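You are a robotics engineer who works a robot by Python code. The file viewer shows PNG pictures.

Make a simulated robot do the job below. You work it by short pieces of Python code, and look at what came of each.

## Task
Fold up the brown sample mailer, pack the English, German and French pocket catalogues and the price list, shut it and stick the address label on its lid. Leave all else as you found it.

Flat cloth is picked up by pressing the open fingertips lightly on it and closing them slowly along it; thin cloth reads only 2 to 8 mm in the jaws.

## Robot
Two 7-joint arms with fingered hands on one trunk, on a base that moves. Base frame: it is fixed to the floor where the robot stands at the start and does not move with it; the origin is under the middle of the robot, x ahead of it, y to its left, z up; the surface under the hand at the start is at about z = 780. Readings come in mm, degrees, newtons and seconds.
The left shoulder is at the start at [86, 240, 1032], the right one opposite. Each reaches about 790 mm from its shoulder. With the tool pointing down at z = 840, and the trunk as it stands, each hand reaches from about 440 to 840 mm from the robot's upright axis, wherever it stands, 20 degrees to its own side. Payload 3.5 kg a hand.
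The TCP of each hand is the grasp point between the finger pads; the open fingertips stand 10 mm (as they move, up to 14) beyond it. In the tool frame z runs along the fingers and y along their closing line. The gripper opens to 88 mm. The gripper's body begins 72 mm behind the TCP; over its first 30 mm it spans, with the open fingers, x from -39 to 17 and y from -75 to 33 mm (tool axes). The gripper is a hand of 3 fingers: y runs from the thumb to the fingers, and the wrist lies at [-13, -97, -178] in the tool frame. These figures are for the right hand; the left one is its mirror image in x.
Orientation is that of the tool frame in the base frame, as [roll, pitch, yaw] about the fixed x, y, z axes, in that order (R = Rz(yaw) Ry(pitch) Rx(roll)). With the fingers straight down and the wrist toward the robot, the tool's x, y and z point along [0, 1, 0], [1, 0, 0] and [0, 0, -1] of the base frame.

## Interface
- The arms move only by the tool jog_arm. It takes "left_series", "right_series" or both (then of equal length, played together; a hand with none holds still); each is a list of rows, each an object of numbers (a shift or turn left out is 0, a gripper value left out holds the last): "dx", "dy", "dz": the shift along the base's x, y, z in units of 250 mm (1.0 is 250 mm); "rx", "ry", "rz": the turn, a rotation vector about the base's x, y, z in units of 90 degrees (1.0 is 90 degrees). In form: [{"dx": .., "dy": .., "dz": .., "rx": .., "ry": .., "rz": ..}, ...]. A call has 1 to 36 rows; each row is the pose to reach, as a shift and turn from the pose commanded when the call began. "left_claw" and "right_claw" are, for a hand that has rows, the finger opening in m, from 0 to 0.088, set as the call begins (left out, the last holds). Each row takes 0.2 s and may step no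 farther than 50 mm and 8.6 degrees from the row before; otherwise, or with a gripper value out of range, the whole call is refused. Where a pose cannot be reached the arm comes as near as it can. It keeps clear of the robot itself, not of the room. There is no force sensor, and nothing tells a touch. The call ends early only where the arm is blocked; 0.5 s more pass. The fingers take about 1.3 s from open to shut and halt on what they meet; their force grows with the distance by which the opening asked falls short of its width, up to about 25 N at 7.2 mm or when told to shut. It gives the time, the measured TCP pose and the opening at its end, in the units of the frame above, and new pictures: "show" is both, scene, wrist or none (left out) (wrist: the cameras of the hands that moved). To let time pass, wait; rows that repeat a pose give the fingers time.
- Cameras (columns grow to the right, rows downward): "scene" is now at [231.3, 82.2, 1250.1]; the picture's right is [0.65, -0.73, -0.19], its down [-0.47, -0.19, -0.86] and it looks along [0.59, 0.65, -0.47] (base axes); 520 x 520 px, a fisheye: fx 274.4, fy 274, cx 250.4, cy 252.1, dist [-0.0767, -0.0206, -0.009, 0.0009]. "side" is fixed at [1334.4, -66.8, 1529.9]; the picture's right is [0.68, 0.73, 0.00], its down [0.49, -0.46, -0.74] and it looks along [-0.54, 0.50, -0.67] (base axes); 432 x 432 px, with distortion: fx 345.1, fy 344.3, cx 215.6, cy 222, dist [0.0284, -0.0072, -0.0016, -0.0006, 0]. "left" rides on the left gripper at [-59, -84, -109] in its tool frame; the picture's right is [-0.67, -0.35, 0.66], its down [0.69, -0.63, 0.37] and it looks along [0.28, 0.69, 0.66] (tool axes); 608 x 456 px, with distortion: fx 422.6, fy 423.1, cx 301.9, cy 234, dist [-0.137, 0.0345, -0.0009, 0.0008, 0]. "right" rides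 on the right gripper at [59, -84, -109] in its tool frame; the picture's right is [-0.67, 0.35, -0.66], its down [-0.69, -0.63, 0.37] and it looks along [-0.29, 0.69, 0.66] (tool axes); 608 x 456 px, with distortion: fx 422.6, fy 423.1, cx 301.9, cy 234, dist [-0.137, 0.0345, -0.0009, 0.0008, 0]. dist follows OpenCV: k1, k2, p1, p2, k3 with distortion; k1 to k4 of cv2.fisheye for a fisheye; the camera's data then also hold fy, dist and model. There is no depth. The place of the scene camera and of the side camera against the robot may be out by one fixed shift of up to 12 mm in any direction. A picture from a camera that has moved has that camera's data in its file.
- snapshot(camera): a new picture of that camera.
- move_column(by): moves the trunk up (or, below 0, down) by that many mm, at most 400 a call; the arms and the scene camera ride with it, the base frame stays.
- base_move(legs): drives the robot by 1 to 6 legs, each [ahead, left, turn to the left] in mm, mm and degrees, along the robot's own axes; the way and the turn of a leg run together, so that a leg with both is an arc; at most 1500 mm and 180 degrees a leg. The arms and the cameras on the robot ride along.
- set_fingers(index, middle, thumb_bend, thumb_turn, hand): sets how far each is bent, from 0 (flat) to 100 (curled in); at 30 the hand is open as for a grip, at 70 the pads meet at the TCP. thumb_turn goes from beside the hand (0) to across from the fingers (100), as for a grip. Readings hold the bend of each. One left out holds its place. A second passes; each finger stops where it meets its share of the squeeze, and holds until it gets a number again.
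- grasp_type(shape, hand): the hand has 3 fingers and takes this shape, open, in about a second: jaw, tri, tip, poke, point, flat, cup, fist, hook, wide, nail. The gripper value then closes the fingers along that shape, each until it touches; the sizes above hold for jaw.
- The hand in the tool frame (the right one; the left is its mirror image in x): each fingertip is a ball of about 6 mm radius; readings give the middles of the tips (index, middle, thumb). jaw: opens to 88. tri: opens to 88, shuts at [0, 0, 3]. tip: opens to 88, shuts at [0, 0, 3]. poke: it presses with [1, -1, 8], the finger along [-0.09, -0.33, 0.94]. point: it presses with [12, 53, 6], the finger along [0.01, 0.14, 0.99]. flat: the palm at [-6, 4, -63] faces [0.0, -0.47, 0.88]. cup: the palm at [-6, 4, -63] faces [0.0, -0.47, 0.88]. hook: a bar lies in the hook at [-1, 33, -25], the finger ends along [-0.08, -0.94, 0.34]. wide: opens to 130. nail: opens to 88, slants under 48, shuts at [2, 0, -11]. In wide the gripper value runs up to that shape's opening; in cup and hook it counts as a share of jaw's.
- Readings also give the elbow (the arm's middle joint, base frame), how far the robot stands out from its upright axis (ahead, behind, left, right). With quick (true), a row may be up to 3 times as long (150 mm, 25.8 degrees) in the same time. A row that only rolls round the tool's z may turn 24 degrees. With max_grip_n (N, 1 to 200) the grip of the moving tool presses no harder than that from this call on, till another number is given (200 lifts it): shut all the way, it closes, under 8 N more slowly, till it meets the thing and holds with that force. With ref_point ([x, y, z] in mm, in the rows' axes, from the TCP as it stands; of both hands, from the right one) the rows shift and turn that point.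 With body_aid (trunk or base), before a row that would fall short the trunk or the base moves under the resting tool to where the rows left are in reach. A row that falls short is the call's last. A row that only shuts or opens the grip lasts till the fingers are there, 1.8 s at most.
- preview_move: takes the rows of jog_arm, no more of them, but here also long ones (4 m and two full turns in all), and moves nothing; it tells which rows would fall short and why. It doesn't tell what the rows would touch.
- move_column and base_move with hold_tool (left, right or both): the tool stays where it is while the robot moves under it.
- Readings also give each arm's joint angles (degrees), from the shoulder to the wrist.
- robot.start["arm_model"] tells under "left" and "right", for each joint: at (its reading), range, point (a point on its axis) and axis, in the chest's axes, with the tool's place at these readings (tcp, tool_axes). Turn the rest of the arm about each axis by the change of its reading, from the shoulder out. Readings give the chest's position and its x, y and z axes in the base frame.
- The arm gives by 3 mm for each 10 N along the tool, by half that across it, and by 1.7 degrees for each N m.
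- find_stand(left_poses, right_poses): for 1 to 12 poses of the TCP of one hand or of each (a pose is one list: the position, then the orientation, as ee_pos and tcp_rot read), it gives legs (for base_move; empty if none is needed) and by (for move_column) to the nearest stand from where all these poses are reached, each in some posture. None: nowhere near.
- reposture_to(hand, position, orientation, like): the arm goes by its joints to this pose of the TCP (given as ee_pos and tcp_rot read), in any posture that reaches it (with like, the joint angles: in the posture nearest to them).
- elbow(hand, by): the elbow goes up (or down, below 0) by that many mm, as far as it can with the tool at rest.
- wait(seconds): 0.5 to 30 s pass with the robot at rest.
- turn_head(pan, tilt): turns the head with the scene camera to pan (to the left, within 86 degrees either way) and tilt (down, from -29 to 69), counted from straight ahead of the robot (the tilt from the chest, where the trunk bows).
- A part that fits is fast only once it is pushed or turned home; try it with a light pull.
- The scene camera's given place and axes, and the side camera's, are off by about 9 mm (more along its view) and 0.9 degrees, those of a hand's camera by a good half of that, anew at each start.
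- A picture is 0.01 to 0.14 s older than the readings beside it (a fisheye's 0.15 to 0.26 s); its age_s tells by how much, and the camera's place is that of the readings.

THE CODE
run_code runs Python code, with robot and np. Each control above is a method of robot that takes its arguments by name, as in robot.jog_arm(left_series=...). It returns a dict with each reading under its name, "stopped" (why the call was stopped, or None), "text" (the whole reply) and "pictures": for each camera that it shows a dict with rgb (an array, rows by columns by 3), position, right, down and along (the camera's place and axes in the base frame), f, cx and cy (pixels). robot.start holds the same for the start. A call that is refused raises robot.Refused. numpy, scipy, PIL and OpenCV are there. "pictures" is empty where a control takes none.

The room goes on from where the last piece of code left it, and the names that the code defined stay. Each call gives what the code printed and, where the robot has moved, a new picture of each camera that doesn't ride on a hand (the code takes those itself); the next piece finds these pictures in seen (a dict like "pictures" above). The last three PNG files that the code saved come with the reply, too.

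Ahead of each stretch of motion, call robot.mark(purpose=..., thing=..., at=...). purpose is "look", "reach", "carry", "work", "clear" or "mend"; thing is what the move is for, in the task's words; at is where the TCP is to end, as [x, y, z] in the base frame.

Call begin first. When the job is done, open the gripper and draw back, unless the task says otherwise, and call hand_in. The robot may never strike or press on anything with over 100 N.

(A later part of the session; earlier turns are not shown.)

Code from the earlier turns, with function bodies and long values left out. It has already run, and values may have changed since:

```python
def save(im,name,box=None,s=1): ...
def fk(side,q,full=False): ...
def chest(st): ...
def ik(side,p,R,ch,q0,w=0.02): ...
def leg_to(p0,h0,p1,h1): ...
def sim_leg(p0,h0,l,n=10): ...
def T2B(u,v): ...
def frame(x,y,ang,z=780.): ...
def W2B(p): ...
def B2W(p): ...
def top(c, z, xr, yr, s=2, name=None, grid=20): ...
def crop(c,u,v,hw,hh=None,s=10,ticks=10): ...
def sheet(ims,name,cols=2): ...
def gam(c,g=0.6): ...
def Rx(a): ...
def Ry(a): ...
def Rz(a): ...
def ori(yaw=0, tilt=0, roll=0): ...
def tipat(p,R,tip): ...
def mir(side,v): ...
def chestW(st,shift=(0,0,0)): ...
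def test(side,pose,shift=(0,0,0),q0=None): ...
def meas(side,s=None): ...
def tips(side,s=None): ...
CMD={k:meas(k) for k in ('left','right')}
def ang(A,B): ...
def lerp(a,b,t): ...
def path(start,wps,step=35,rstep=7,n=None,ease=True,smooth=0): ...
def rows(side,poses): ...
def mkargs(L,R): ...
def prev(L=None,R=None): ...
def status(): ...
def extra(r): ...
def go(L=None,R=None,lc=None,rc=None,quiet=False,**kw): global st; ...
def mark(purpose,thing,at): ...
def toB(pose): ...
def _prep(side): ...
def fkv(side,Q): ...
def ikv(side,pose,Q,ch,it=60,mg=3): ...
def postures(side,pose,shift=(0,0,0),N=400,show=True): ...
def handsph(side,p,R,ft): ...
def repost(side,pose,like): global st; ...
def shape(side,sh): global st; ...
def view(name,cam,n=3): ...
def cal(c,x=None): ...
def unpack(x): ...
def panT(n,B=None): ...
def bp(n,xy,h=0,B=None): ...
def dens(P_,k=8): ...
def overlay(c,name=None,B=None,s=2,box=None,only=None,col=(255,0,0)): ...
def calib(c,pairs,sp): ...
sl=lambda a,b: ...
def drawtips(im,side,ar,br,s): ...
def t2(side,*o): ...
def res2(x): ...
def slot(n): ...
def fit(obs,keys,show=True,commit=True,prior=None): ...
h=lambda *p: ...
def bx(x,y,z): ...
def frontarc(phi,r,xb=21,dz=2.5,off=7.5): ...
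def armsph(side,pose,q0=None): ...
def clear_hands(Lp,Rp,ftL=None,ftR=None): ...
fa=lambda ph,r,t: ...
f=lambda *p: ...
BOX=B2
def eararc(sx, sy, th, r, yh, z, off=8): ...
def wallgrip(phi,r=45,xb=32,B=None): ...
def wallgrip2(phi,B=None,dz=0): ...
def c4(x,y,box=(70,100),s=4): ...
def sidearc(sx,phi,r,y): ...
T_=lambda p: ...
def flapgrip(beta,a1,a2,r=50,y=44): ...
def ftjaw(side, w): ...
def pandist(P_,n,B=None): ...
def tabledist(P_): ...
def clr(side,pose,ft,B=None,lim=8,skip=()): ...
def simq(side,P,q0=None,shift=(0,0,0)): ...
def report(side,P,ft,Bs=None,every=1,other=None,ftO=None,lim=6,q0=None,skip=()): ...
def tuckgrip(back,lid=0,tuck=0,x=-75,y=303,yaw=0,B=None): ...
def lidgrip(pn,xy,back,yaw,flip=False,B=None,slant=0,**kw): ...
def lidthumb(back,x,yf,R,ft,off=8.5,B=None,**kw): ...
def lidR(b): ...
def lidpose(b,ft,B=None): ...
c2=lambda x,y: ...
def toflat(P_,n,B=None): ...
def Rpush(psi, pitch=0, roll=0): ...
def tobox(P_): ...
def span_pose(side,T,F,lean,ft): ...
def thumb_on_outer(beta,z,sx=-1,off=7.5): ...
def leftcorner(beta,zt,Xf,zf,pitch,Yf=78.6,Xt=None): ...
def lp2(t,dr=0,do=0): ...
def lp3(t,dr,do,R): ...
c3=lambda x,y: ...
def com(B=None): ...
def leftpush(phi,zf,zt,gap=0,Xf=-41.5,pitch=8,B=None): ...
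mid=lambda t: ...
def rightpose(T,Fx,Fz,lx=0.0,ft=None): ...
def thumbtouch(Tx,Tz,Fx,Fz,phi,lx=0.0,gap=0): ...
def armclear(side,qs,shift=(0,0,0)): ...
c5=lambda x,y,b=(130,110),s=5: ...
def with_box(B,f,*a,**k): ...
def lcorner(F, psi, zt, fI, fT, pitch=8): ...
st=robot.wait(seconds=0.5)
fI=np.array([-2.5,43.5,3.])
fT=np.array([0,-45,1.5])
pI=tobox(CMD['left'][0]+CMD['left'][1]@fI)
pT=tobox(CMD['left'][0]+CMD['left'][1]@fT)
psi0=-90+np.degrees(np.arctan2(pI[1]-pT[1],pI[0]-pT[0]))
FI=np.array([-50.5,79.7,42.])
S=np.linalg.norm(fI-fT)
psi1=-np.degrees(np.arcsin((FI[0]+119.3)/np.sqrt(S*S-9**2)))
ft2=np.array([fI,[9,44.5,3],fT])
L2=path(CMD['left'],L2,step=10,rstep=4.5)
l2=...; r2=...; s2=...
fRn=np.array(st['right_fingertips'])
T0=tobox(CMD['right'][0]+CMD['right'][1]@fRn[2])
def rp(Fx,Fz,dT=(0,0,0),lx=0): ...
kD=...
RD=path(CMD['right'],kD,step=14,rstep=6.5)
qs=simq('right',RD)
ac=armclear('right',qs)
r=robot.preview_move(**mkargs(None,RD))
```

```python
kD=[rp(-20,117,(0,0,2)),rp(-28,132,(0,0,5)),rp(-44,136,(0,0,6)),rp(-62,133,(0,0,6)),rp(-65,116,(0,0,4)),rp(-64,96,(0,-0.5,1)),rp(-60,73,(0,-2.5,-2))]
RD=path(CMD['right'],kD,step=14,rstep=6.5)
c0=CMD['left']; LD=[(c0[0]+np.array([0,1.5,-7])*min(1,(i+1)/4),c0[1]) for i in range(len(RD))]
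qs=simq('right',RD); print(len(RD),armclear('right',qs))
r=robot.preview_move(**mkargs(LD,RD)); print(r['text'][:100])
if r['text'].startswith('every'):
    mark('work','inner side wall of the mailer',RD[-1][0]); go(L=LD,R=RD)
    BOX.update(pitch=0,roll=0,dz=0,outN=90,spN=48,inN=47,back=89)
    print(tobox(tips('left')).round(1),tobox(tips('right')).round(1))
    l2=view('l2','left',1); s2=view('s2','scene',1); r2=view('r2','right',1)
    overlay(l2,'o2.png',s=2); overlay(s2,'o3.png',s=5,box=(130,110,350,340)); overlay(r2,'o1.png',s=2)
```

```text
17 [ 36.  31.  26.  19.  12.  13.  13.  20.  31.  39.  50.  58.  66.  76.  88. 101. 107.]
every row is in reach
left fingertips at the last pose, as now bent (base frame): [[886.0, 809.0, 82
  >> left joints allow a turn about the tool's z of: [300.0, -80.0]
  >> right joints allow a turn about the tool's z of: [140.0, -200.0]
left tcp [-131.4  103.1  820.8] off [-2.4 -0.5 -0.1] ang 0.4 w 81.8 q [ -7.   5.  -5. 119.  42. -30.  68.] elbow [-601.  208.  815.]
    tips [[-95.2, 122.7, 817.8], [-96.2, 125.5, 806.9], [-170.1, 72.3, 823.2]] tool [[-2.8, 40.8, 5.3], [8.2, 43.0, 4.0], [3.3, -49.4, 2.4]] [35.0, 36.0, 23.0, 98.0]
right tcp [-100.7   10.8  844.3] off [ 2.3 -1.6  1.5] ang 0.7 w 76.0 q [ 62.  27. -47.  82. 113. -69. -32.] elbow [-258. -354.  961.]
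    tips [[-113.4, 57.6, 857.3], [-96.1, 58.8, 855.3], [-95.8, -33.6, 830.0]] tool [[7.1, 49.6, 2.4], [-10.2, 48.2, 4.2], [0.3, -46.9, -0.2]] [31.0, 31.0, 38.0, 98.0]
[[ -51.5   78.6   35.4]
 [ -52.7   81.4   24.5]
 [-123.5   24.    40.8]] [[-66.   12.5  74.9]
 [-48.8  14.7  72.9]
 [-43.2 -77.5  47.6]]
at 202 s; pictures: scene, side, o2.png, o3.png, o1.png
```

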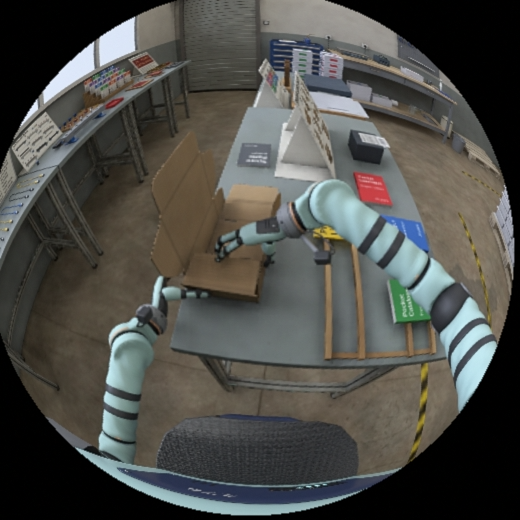

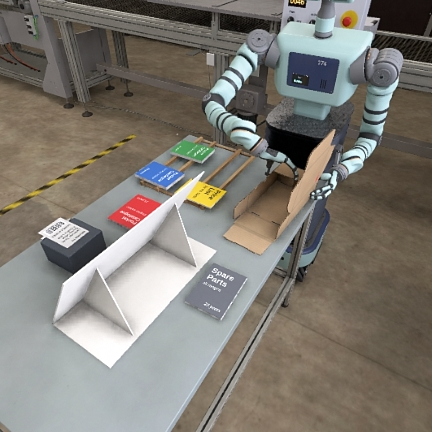

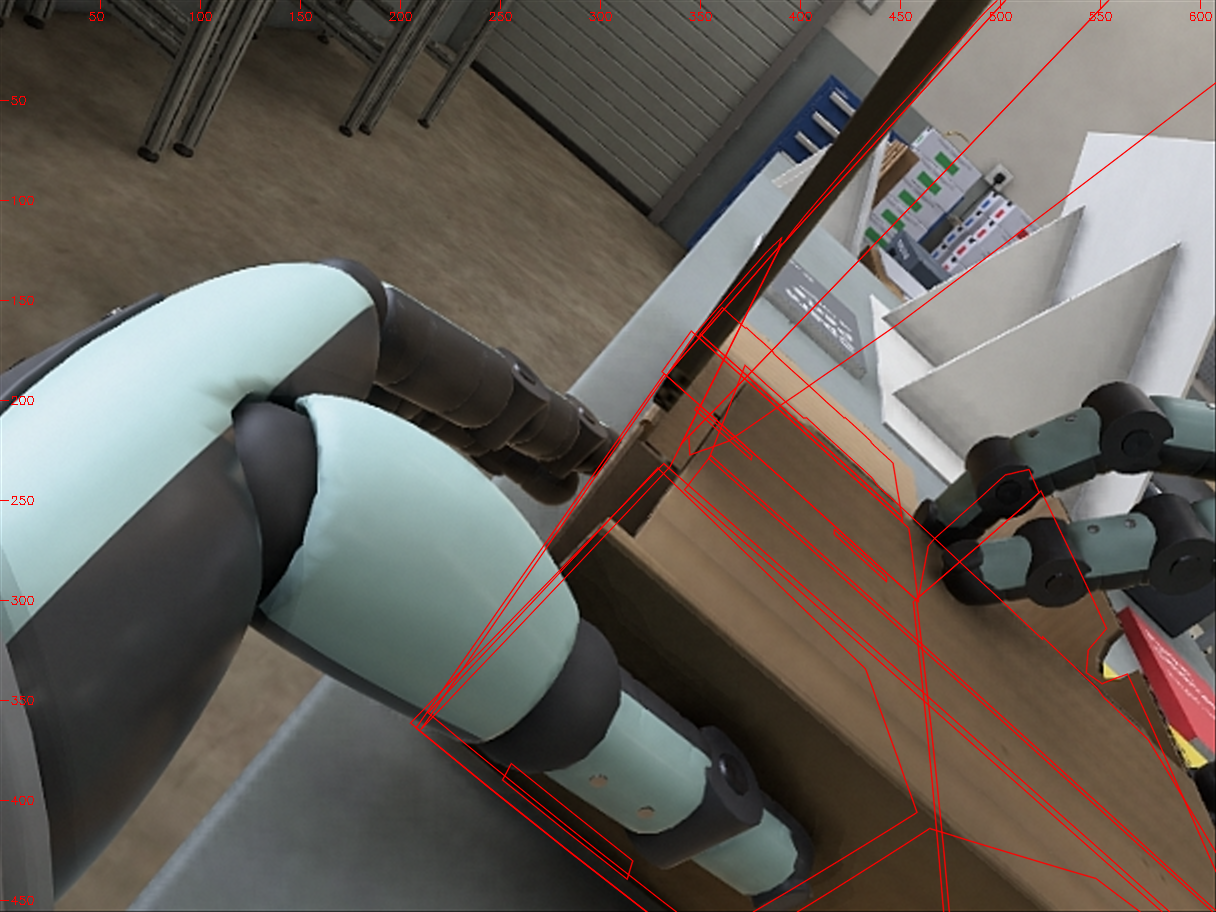

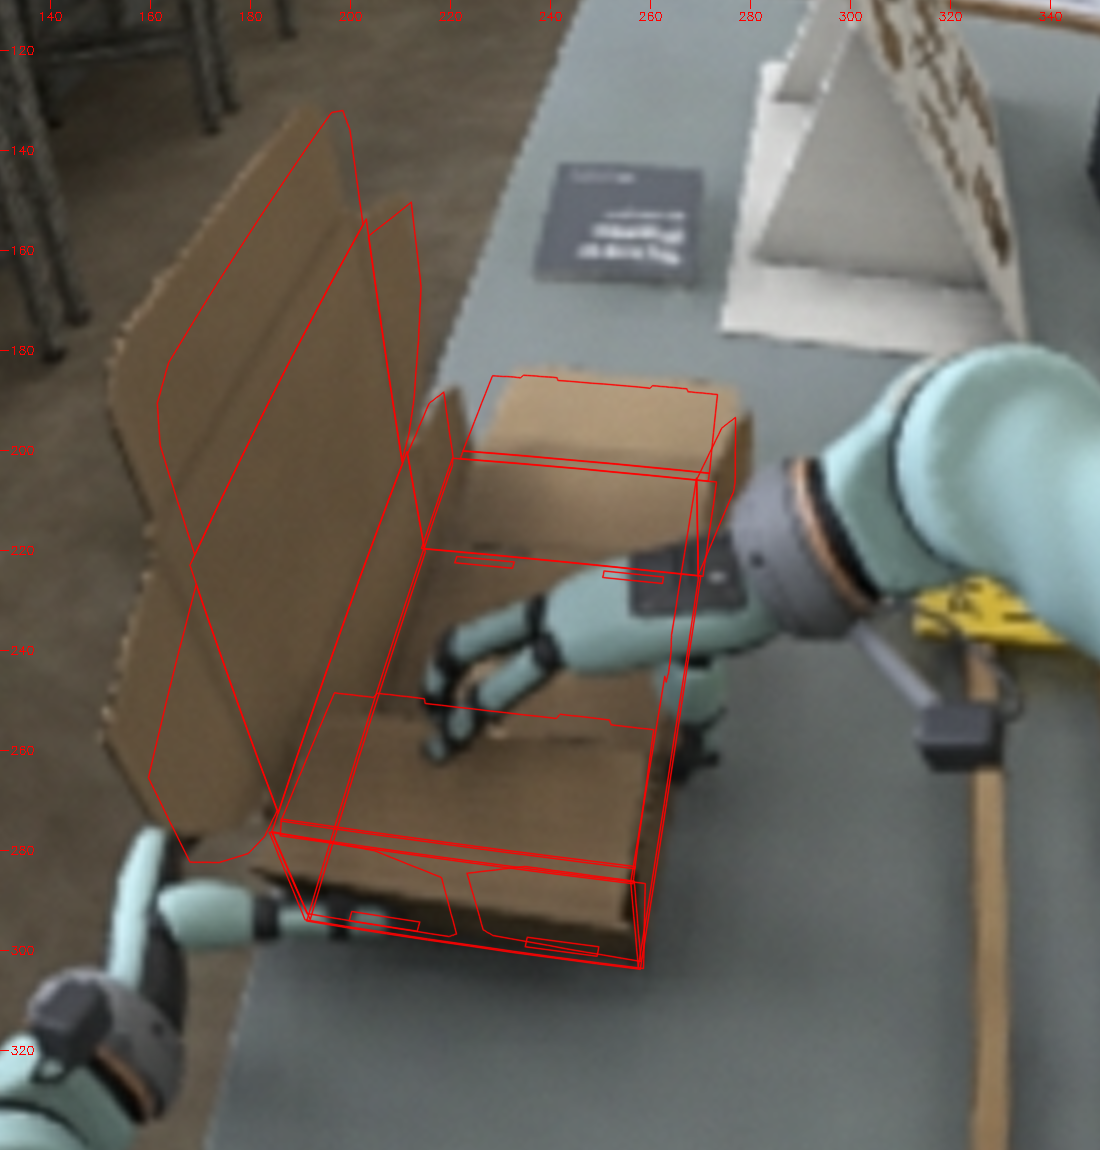

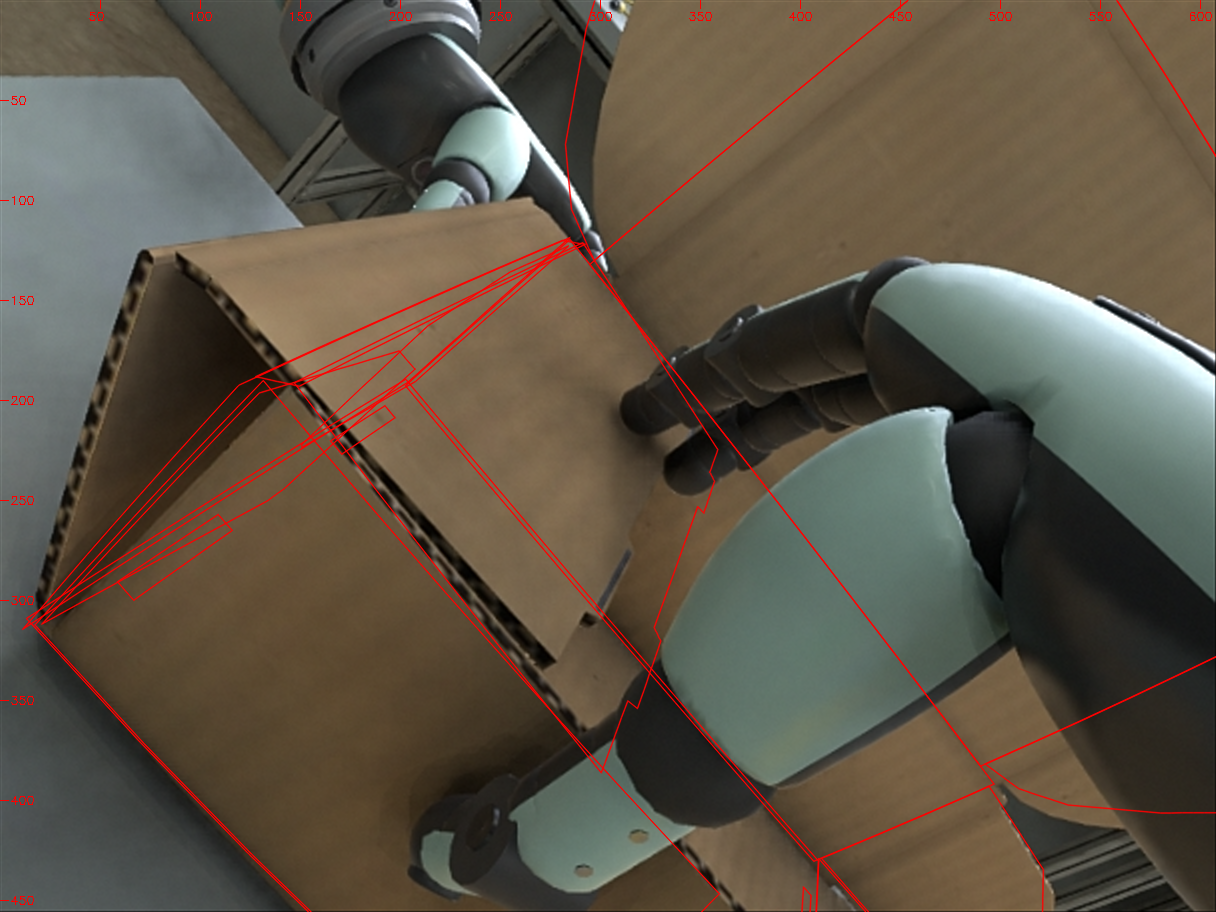

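```python
BOX.update(outN=72,spN=60,inN=50)
fit([(s2,('lid',(-99.5,280.8)),c5(153,522)),(s2,('dF',(160,252)),c5(388,196)),(s2,('dN',(-160,252)),c5(102,733)),
     (s2,('outF',(179.7,72.5)),c5(478,452)),(s2,('inF',(254.2,-66)),c5(741,388)),(s2,('inF',(254.2,66)),c5(519,371)),
     (s2,('outN',(-179.7,-72.5)),c5(630,925)),(s2,('outN',(-179.7,72.5)),c5(250,869)),(s2,('inN',(-254.2,-66)),c5(650,747)),
     (r2,('outN',(-179.7,-72.5)),h(152,260)),(r2,('outN',(-179.7,72.5)),h(531,204)),(r2,('base',(-109.7,-72.5)),h(44,606)),(r2,('inN',(-254.2,-66)),h(548,666)),(r2,('inN',(-186.2,-68)),h(208,287)),
     (r2,('lid',(-99.5,141.3)),h(612,272)),(r2,('lid',(99.5,141.3)),h(1000,792)),
     (l2,('outN',(-179.7,72.5)),h(612,520)),(l2,('lid',(-99.5,141.3)),h(655,408))],['x','y','a','back','lid','outN','spN','inN'])
print(tobox(tips('left')).round(1),tobox(tips('right')).round(1)); print(toflat(tips('left'),'back').round(1)[:2],toflat(tips('left'),'outN').round(1)[2],toflat(tips('right'),'inN').round(1)[:2],toflat(tips('right'),'front').round(1)[2])
overlay(l2,'o2.png',s=2); overlay(s2,'o3.png',s=5,box=(130,110,350,340)); overlay(r2,'o1.png',s=2)
```

```text
{'x': -45.0, 'y': 39.4, 'a': -5.6, 'back': 86.3, 'lid': -2.1, 'outN': 73.2, 'spN': 80.6, 'inN': 23.0} resid [[-2.1, 4.8], [2.7, -0.1], [-0.1, 3.8], [-1.5, -0.1], [-0.7, 1.6], [-1.0, -0.1], [-0.5, 1.5], [0.5, -0.9], [-0.9, 2.3], [-3.1, 5.2], [1.8, -0.5], [-4.2, 4.8], [-0.8, -1.7], [-4.4, -0.0], [-1.6, 3.5], [-4.5, -4.1], [-3.2, -9.2], [2.9, -1.8]]
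[[ -58.1   78.    35.4]
 [ -59.3   80.7   24.5]
 [-127.7   20.5   40.8]] [[-69.8  11.4  74.9]
 [-52.7  14.3  72.9]
 [-43.4 -77.6  47.6]]
[[-58.1 108.1  -5.3]
 [-59.3  97.4  -8.7]] [-155.    20.5   -6.2] [[-240.7   11.4   -4. ]
 [-257.6   14.3   -1. ]] [ -43.4 -119.5   -9.6]
at 202 s; pictures: o2.png, o3.png, o1.png
```

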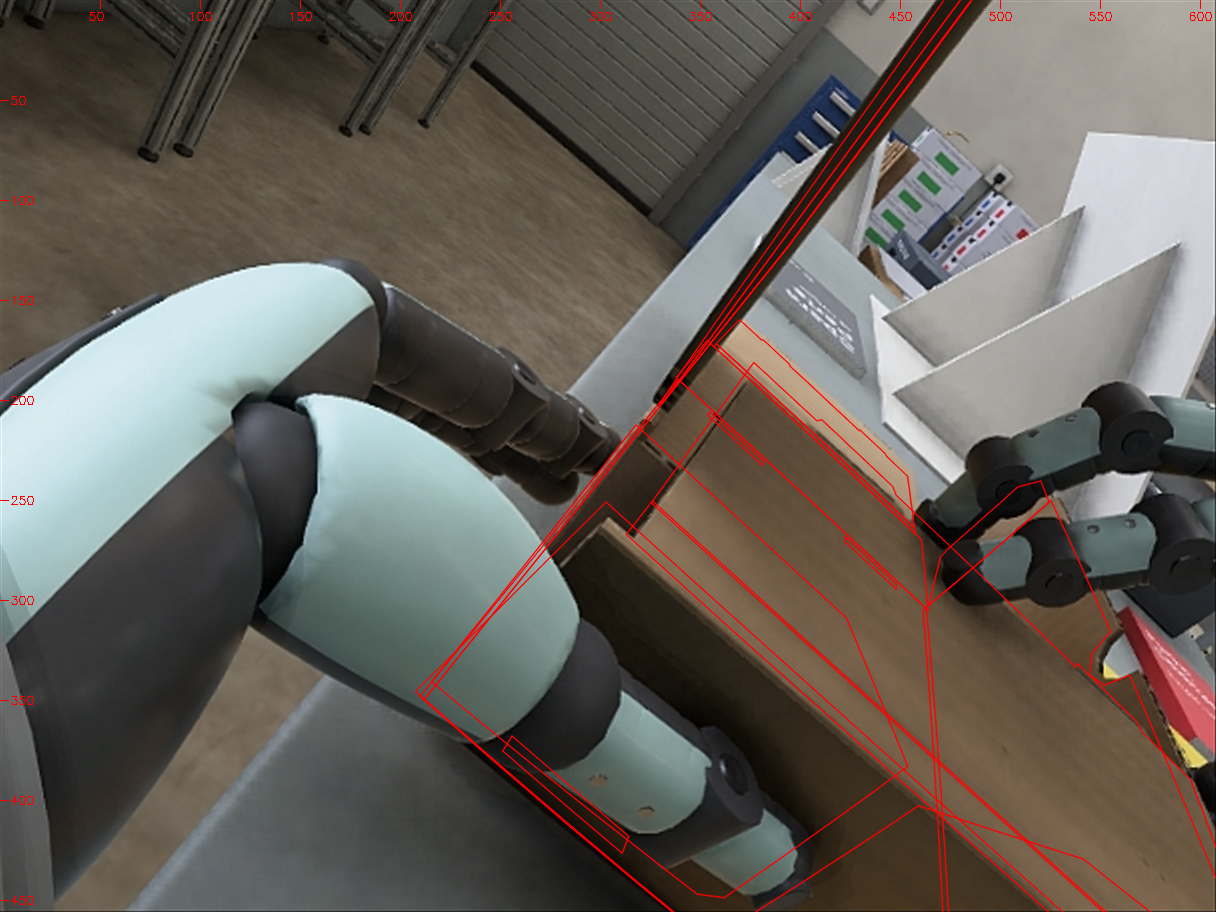

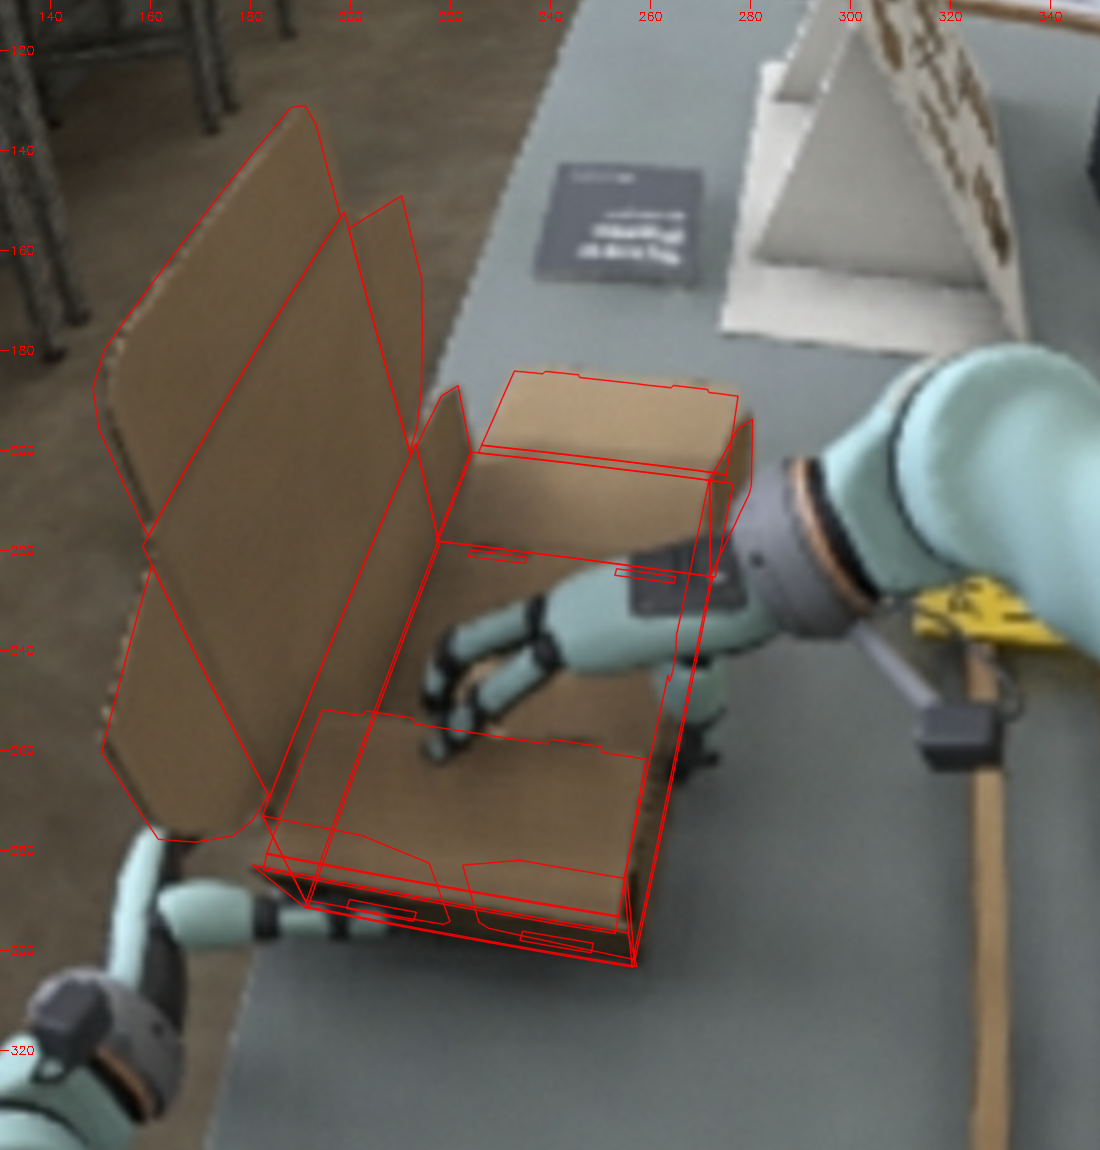

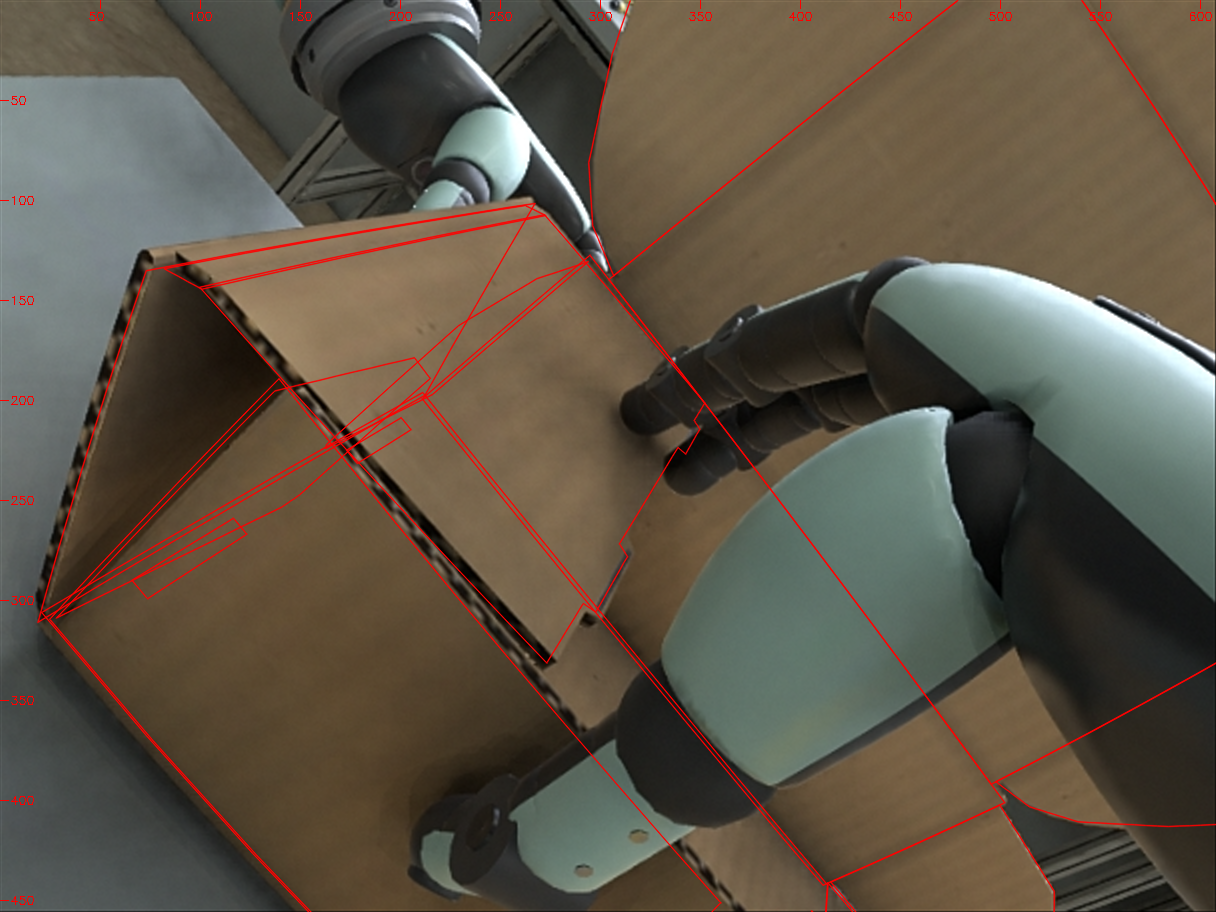

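```python
ftn=np.array(st['left_fingertips']); fI=ftn[0].copy(); fT=ftn[2].copy(); fRn=np.array(st['right_fingertips'])
c0=CMD['left']; pI=tobox(c0[0]+c0[1]@fI); pT=tobox(c0[0]+c0[1]@fT)
psi0=-90+np.degrees(np.arctan2(pI[1]-pT[1],pI[0]-pT[0])); pit=min((ang(lcorner(pI,psi0,pT[2],fI,fT,p_)[1],c0[1]),p_) for p_ in np.arange(2,16,0.5)); print(pI,pT,psi0,pit)
Lg=lcorner(pI+[-1,0,0],psi0+9.3,pT[2]+4,fI,fT,pit[1]); print('thumb',tobox(Lg[0]+Lg[1]@fT)-pT)
c1=CMD['right']; qI=tobox(c1[0]+c1[1]@fRn[0]); qT=tobox(c1[0]+c1[1]@fRn[2]); print(qI,qT)
def rotabout(pose,Pw,Rr): return (Pw+Rr@(pose[0]-Pw),Rr@pose[1])
Rg=rotabout(c1,bx(*qT),Rz(-14)); print('index',tobox(Rg[0]+Rg[1]@fRn[0])-qI)
L3=path(c0,[Lg],n=6); R3=path(c1,[Rg],n=6)
print(clear_hands(L3,R3),clr('left',Lg,ftn,dict(BOX,outN=90),6))
r=robot.preview_move(**mkargs(L3,R3)); print(r['text'][:100])
if r['text'].startswith('every'):
    mark('work','near side wall of the mailer',L3[-1][0]); go(L=L3,R=R3)
    BOX.update(outN=89,spN=72,inN=22)
    print(tobox(tips('left')).round(1),tobox(tips('right')).round(1))
    l2=view('l2','left',1); s2=view('s2','scene',1); r2=view('r2','right',1)
    overlay(l2,'o2.png',s=2); overlay(s2,'o3.png',s=5,box=(130,110,350,340)); overlay(r2,'o1.png',s=2)
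```

```text
[-55.7  78.7  35.3] [-125.4   21.3   41.2] -50.54209721120169 (np.float64(0.06680854385782356), np.float64(8.0))
thumb [  9.4 -10.2   4. ]
[-72.7  12.6  73.1] [-45.5 -76.3  46.3]
index [22.3  4.   0. ]
[50. 52. 54. 56. 58. 59.] ['back:i_tip:-2', 'ebN:t_tip:-1', 'outN:t_tip:-1']
every row is in reach
left fingertips at the last pose, as now bent (base frame): [[887.0, 810.0, 81
  >> left joints allow a turn about the tool's z of: [290.0, 0.0]
  >> right joints allow a turn about the tool's z of: [120.0, -220.0]
left tcp [-125.8   97.2  822.7] off [ 0.4 -1.  -0. ] ang 0.2 w 79.9 q [ -9.  -5.  -6. 121.  23. -32.  80.] elbow [-605.  149.  819.]
    tips [[-94.2, 122.1, 818.0], [-95.1, 124.5, 806.9], [-154.6, 64.8, 827.3]] tool [[-2.8, 40.1, 4.7], [8.2, 43.0, 4.0], [2.4, -43.5, 2.5]] [36.0, 36.0, 32.0, 98.0]
right tcp [-92.2  10.9 844.9] off [-0.1 -1.4  2.1] ang 0.5 w 74.9 q [ 60.  29. -48.  89.  97. -58. -16.] elbow [-264. -369.  955.]
    tips [[-91.2, 56.8, 857.6], [-79.6, 59.8, 858.1], [-96.4, -34.1, 829.9]] tool [[4.3, 47.3, 2.1], [-6.9, 51.6, 3.0], [-1.1, -47.6, 0.2]] [34.0, 29.0, 38.0, 98.0]
[[ -57.    77.5   35.6]
 [ -58.2   79.8   24.5]
 [-111.6   14.6   44.9]] [[-47.7  12.7  75.2]
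 [-36.4  16.9  75.7]
 [-43.9 -78.1  47.5]]
at 207 s; pictures: scene, side, o2.png, o3.png, o1.png
```

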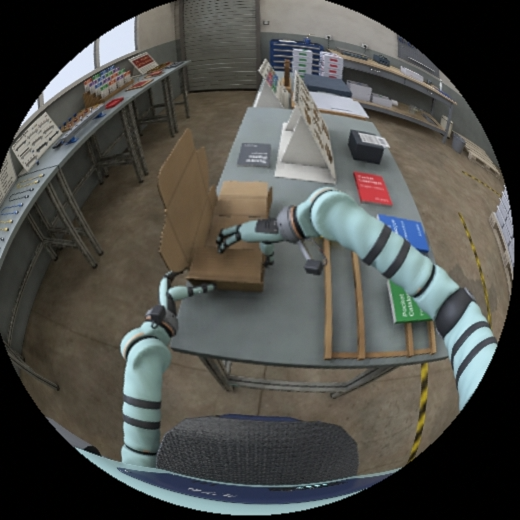

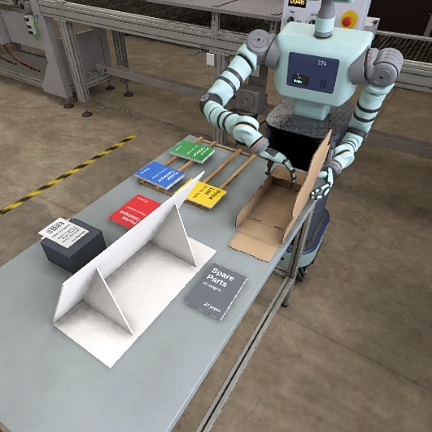

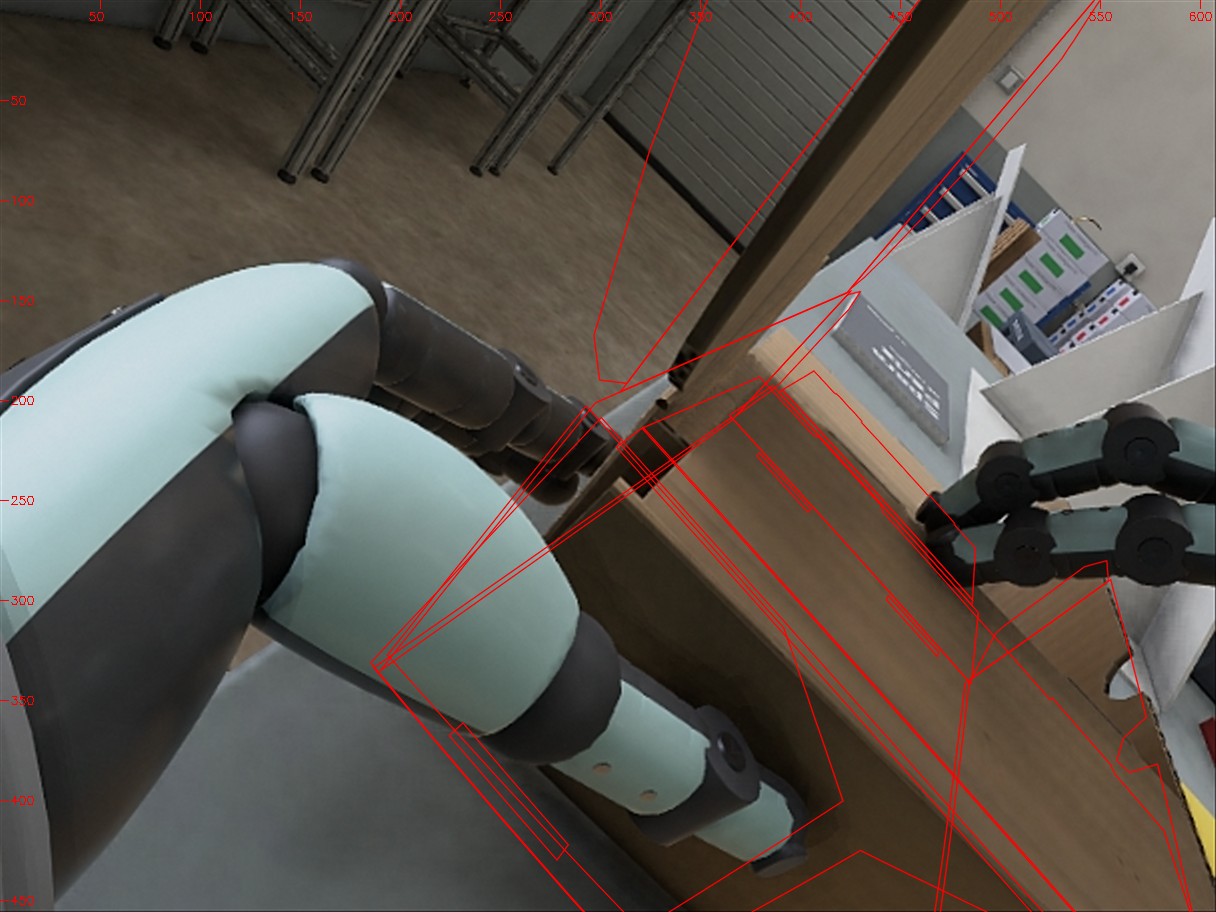

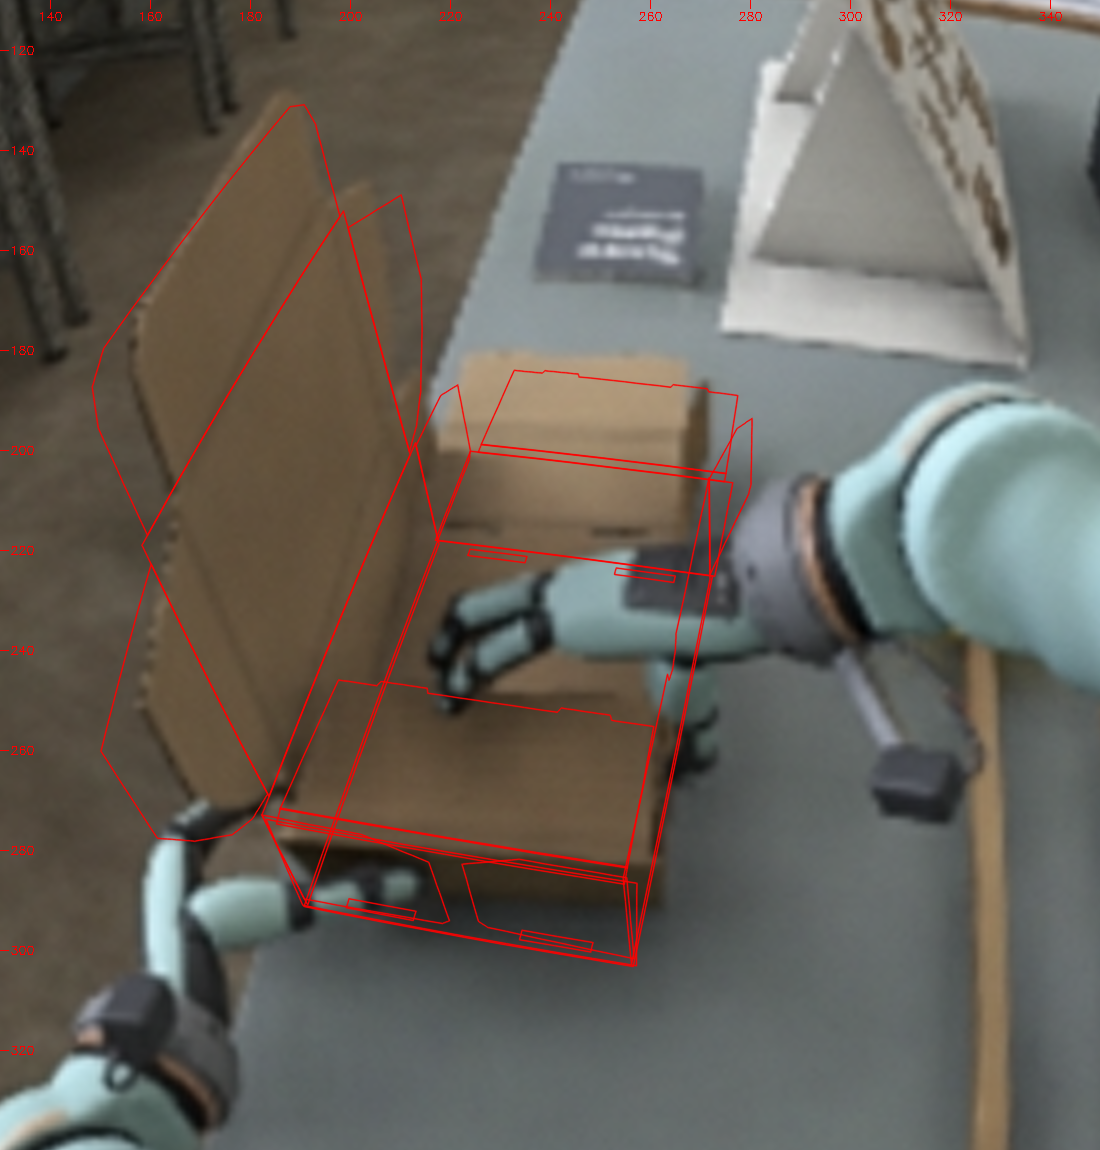

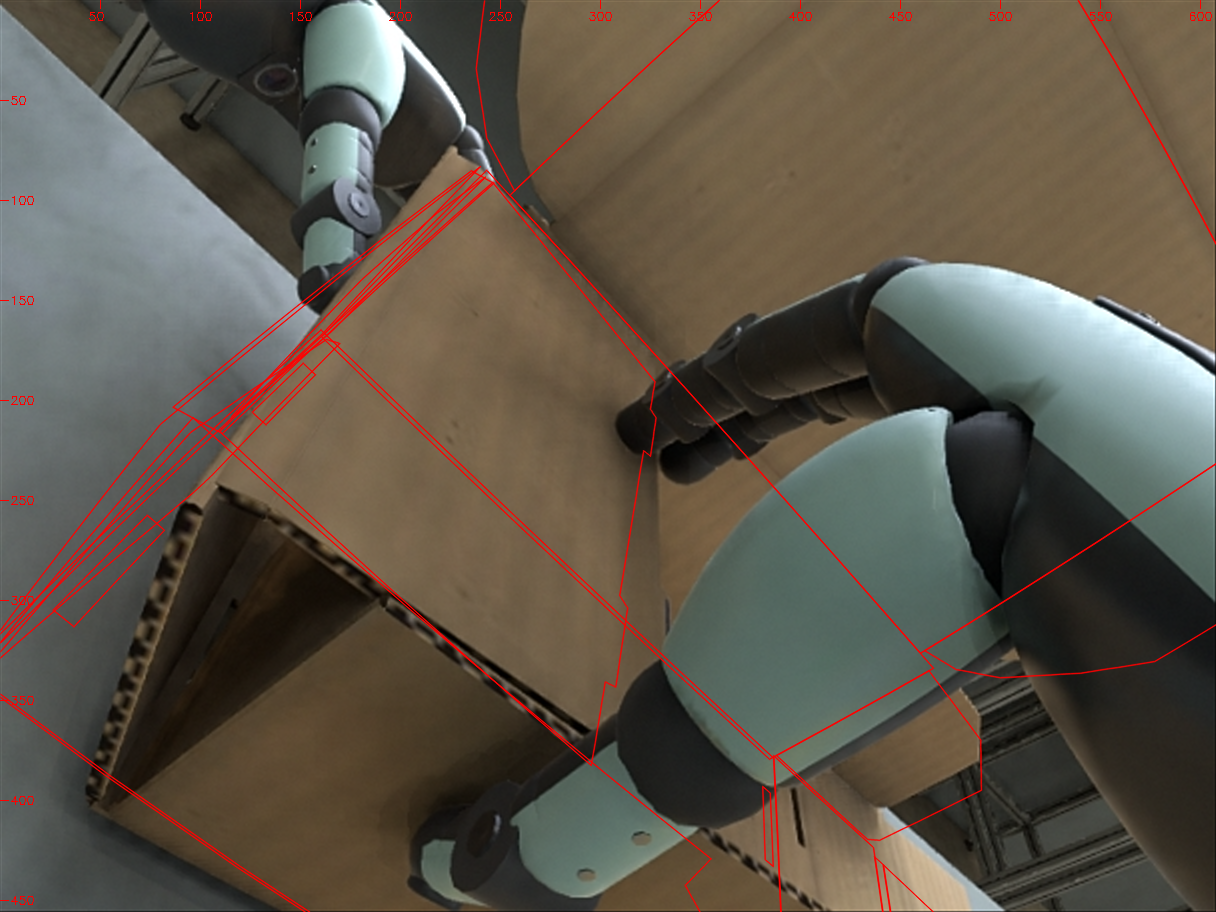

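```python
BOX.update(outN=73,spN=80,inN=23)
fit([(s2,('lid',(-99.5,280.8)),c5(175,505)),(s2,('dF',(160,252)),c5(370,181)),(s2,('dN',(-160,252)),c5(137,703)),
     (s2,('outF',(179.7,72.5)),c5(440,432)),(s2,('inF',(254.2,-66)),c5(690,360)),(s2,('inF',(254.2,66)),c5(466,354)),(s2,('base',(-109.7,-72.5)),c5(661,903)),
     (s2,('outN',(-179.7,-72.5)),c5(655,868)),(s2,('outN',(-179.7,72.5)),c5(281,832)),
     (r2,('outN',(-179.7,-72.5)),h(194,512)),(r2,('outN',(-179.7,72.5)),h(455,154)),(r2,('base',(-109.7,-72.5)),h(99,802)),(r2,('inN',(-186.2,-68)),h(265,518)),
     (r2,('lid',(-99.5,141.3)),h(553,227)),(r2,('front',(-108.2,-140.5)),h(385,603)),
     (l2,('outN',(-179.7,72.5)),h(624,476)),(l2,('lid',(-99.5,141.3)),h(690,385))],['x','y','a','back','lid','outN','front'])
print(tobox(tips('left')).round(1),tobox(tips('right')).round(1)); print(toflat(tips('left'),'back').round(1)[:2],toflat(tips('left'),'outN').round(1)[2],toflat(tips('right'),'inN').round(1)[:2],toflat(tips('right'),'front').round(1)[2])
overlay(l2,'o2.png',s=2); overlay(s2,'o3.png',s=5,box=(130,110,350,340)); save(gam(r2['rgb'],0.6) if True else r2['rgb'],'o1.png',box=(20,200,340,440),s=4)
```

```text
{'x': -21.4, 'y': 44.5, 'a': 0.0, 'back': 87.5, 'lid': -3.8, 'outN': 72.3, 'front': 92.6} resid [[-1.3, 1.7], [-0.7, -0.5], [1.6, 2.6], [-1.0, -0.5], [-0.3, -0.2], [0.5, -0.8], [-1.0, 0.1], [0.0, -0.7], [-0.6, 0.3], [1.3, 7.4], [0.6, 7.1], [3.5, 2.5], [-4.9, 1.4], [-2.1, 8.9], [-6.9, -2.4], [-10.0, -4.0], [-6.1, 3.7]]
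[[ -72.7   77.7   35.6]
 [ -73.6   80.    24.5]
 [-133.2   20.4   44.9]] [[-69.8  12.3  75.2]
 [-58.2  15.3  75.7]
 [-75.  -78.5  47.5]]
[[-72.7 108.1  -5.8]
 [-73.6  97.1  -8.6]] [-160.6   20.4   -9.4] [[-242.    12.3   -2.9]
 [-253.6   15.3   -2.5]] [ -75.  -119.4  -10.4]
Traceback (most recent call last):
  File "code105", line 9, in <module>
    overlay(l2,'o2.png',s=2); overlay(s2,'o3.png',s=5,box=(130,110,350,340)); save(gam(r2['rgb'],0.6) if True else r2['rgb'],'o1.png',box=(20,200,340,440),s=4)
                                                                                   ~~~^^^^^^^^^^^^^^^
  File "code13", line 3, in gam
    d=dict(c); d['rgb']=(255*(np.asarray(c['rgb'])/255.)**g).astype(np.uint8); return d
ValueError: dictionary update sequence element #0 has length 608; 2 is required
at 207 s; pictures: o2.png, o3.png
```

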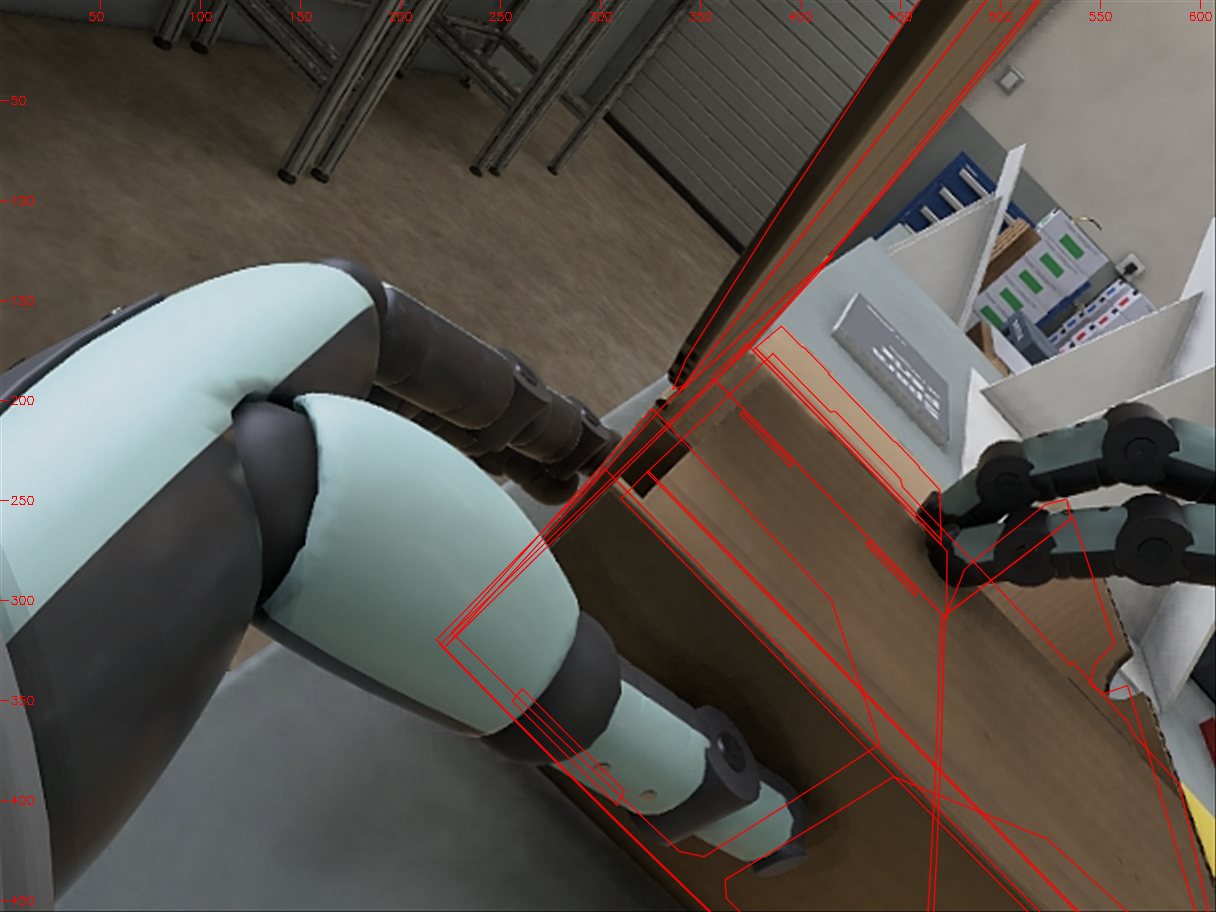

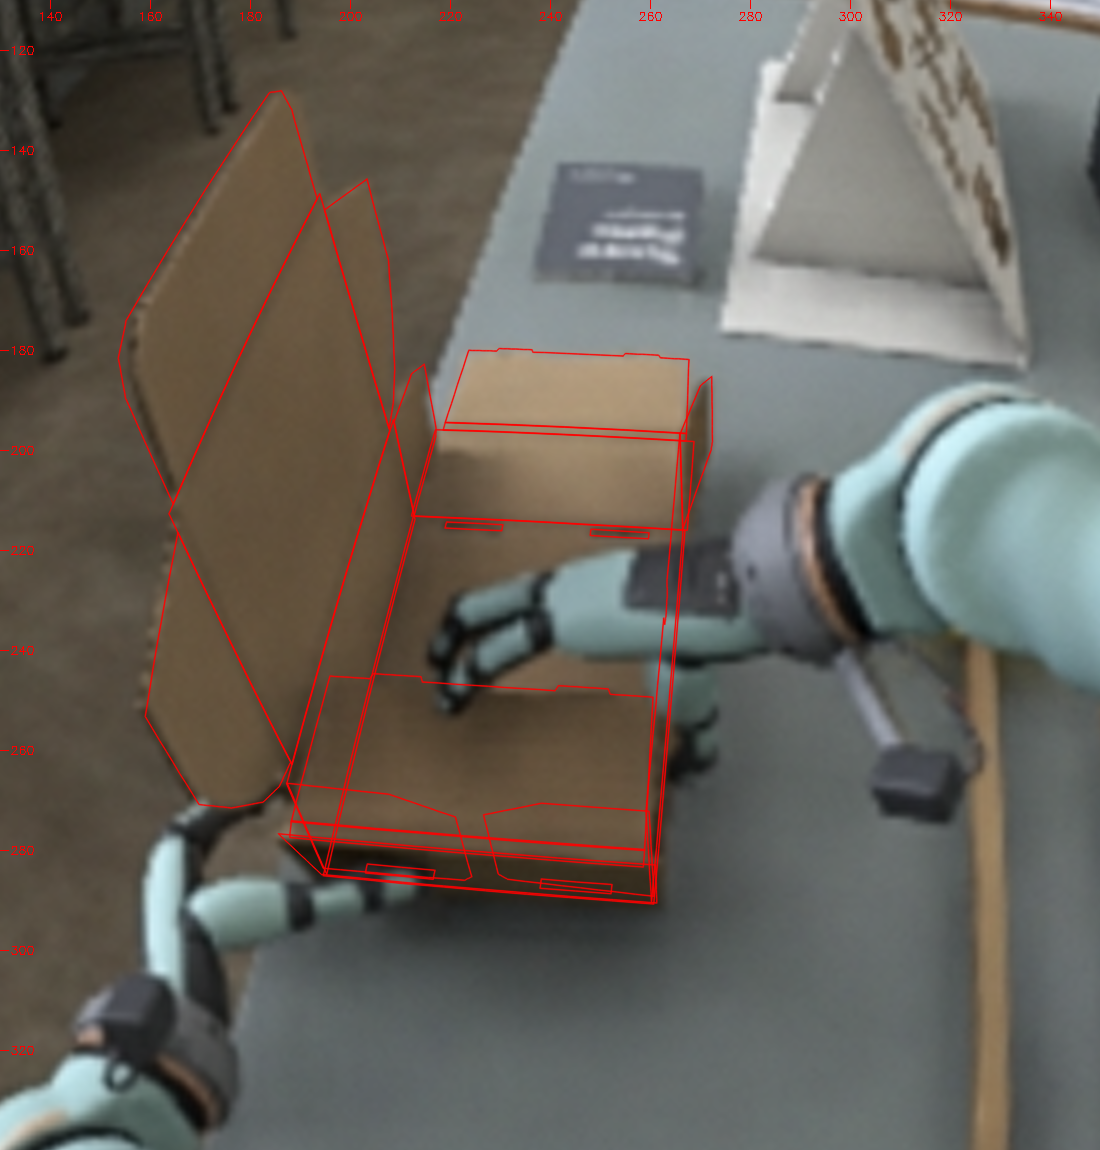

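```python
r3=view('r3','right',4)
g=gam(r3,0.55); overlay(g,'o1.png',s=5,box=(20,210,260,430),only=['efN','ebN']); save(g['rgb'],'o2.png',box=(20,210,260,430),s=5)
```

```text
at 209 s; pictures: o1.png, o2.png
```

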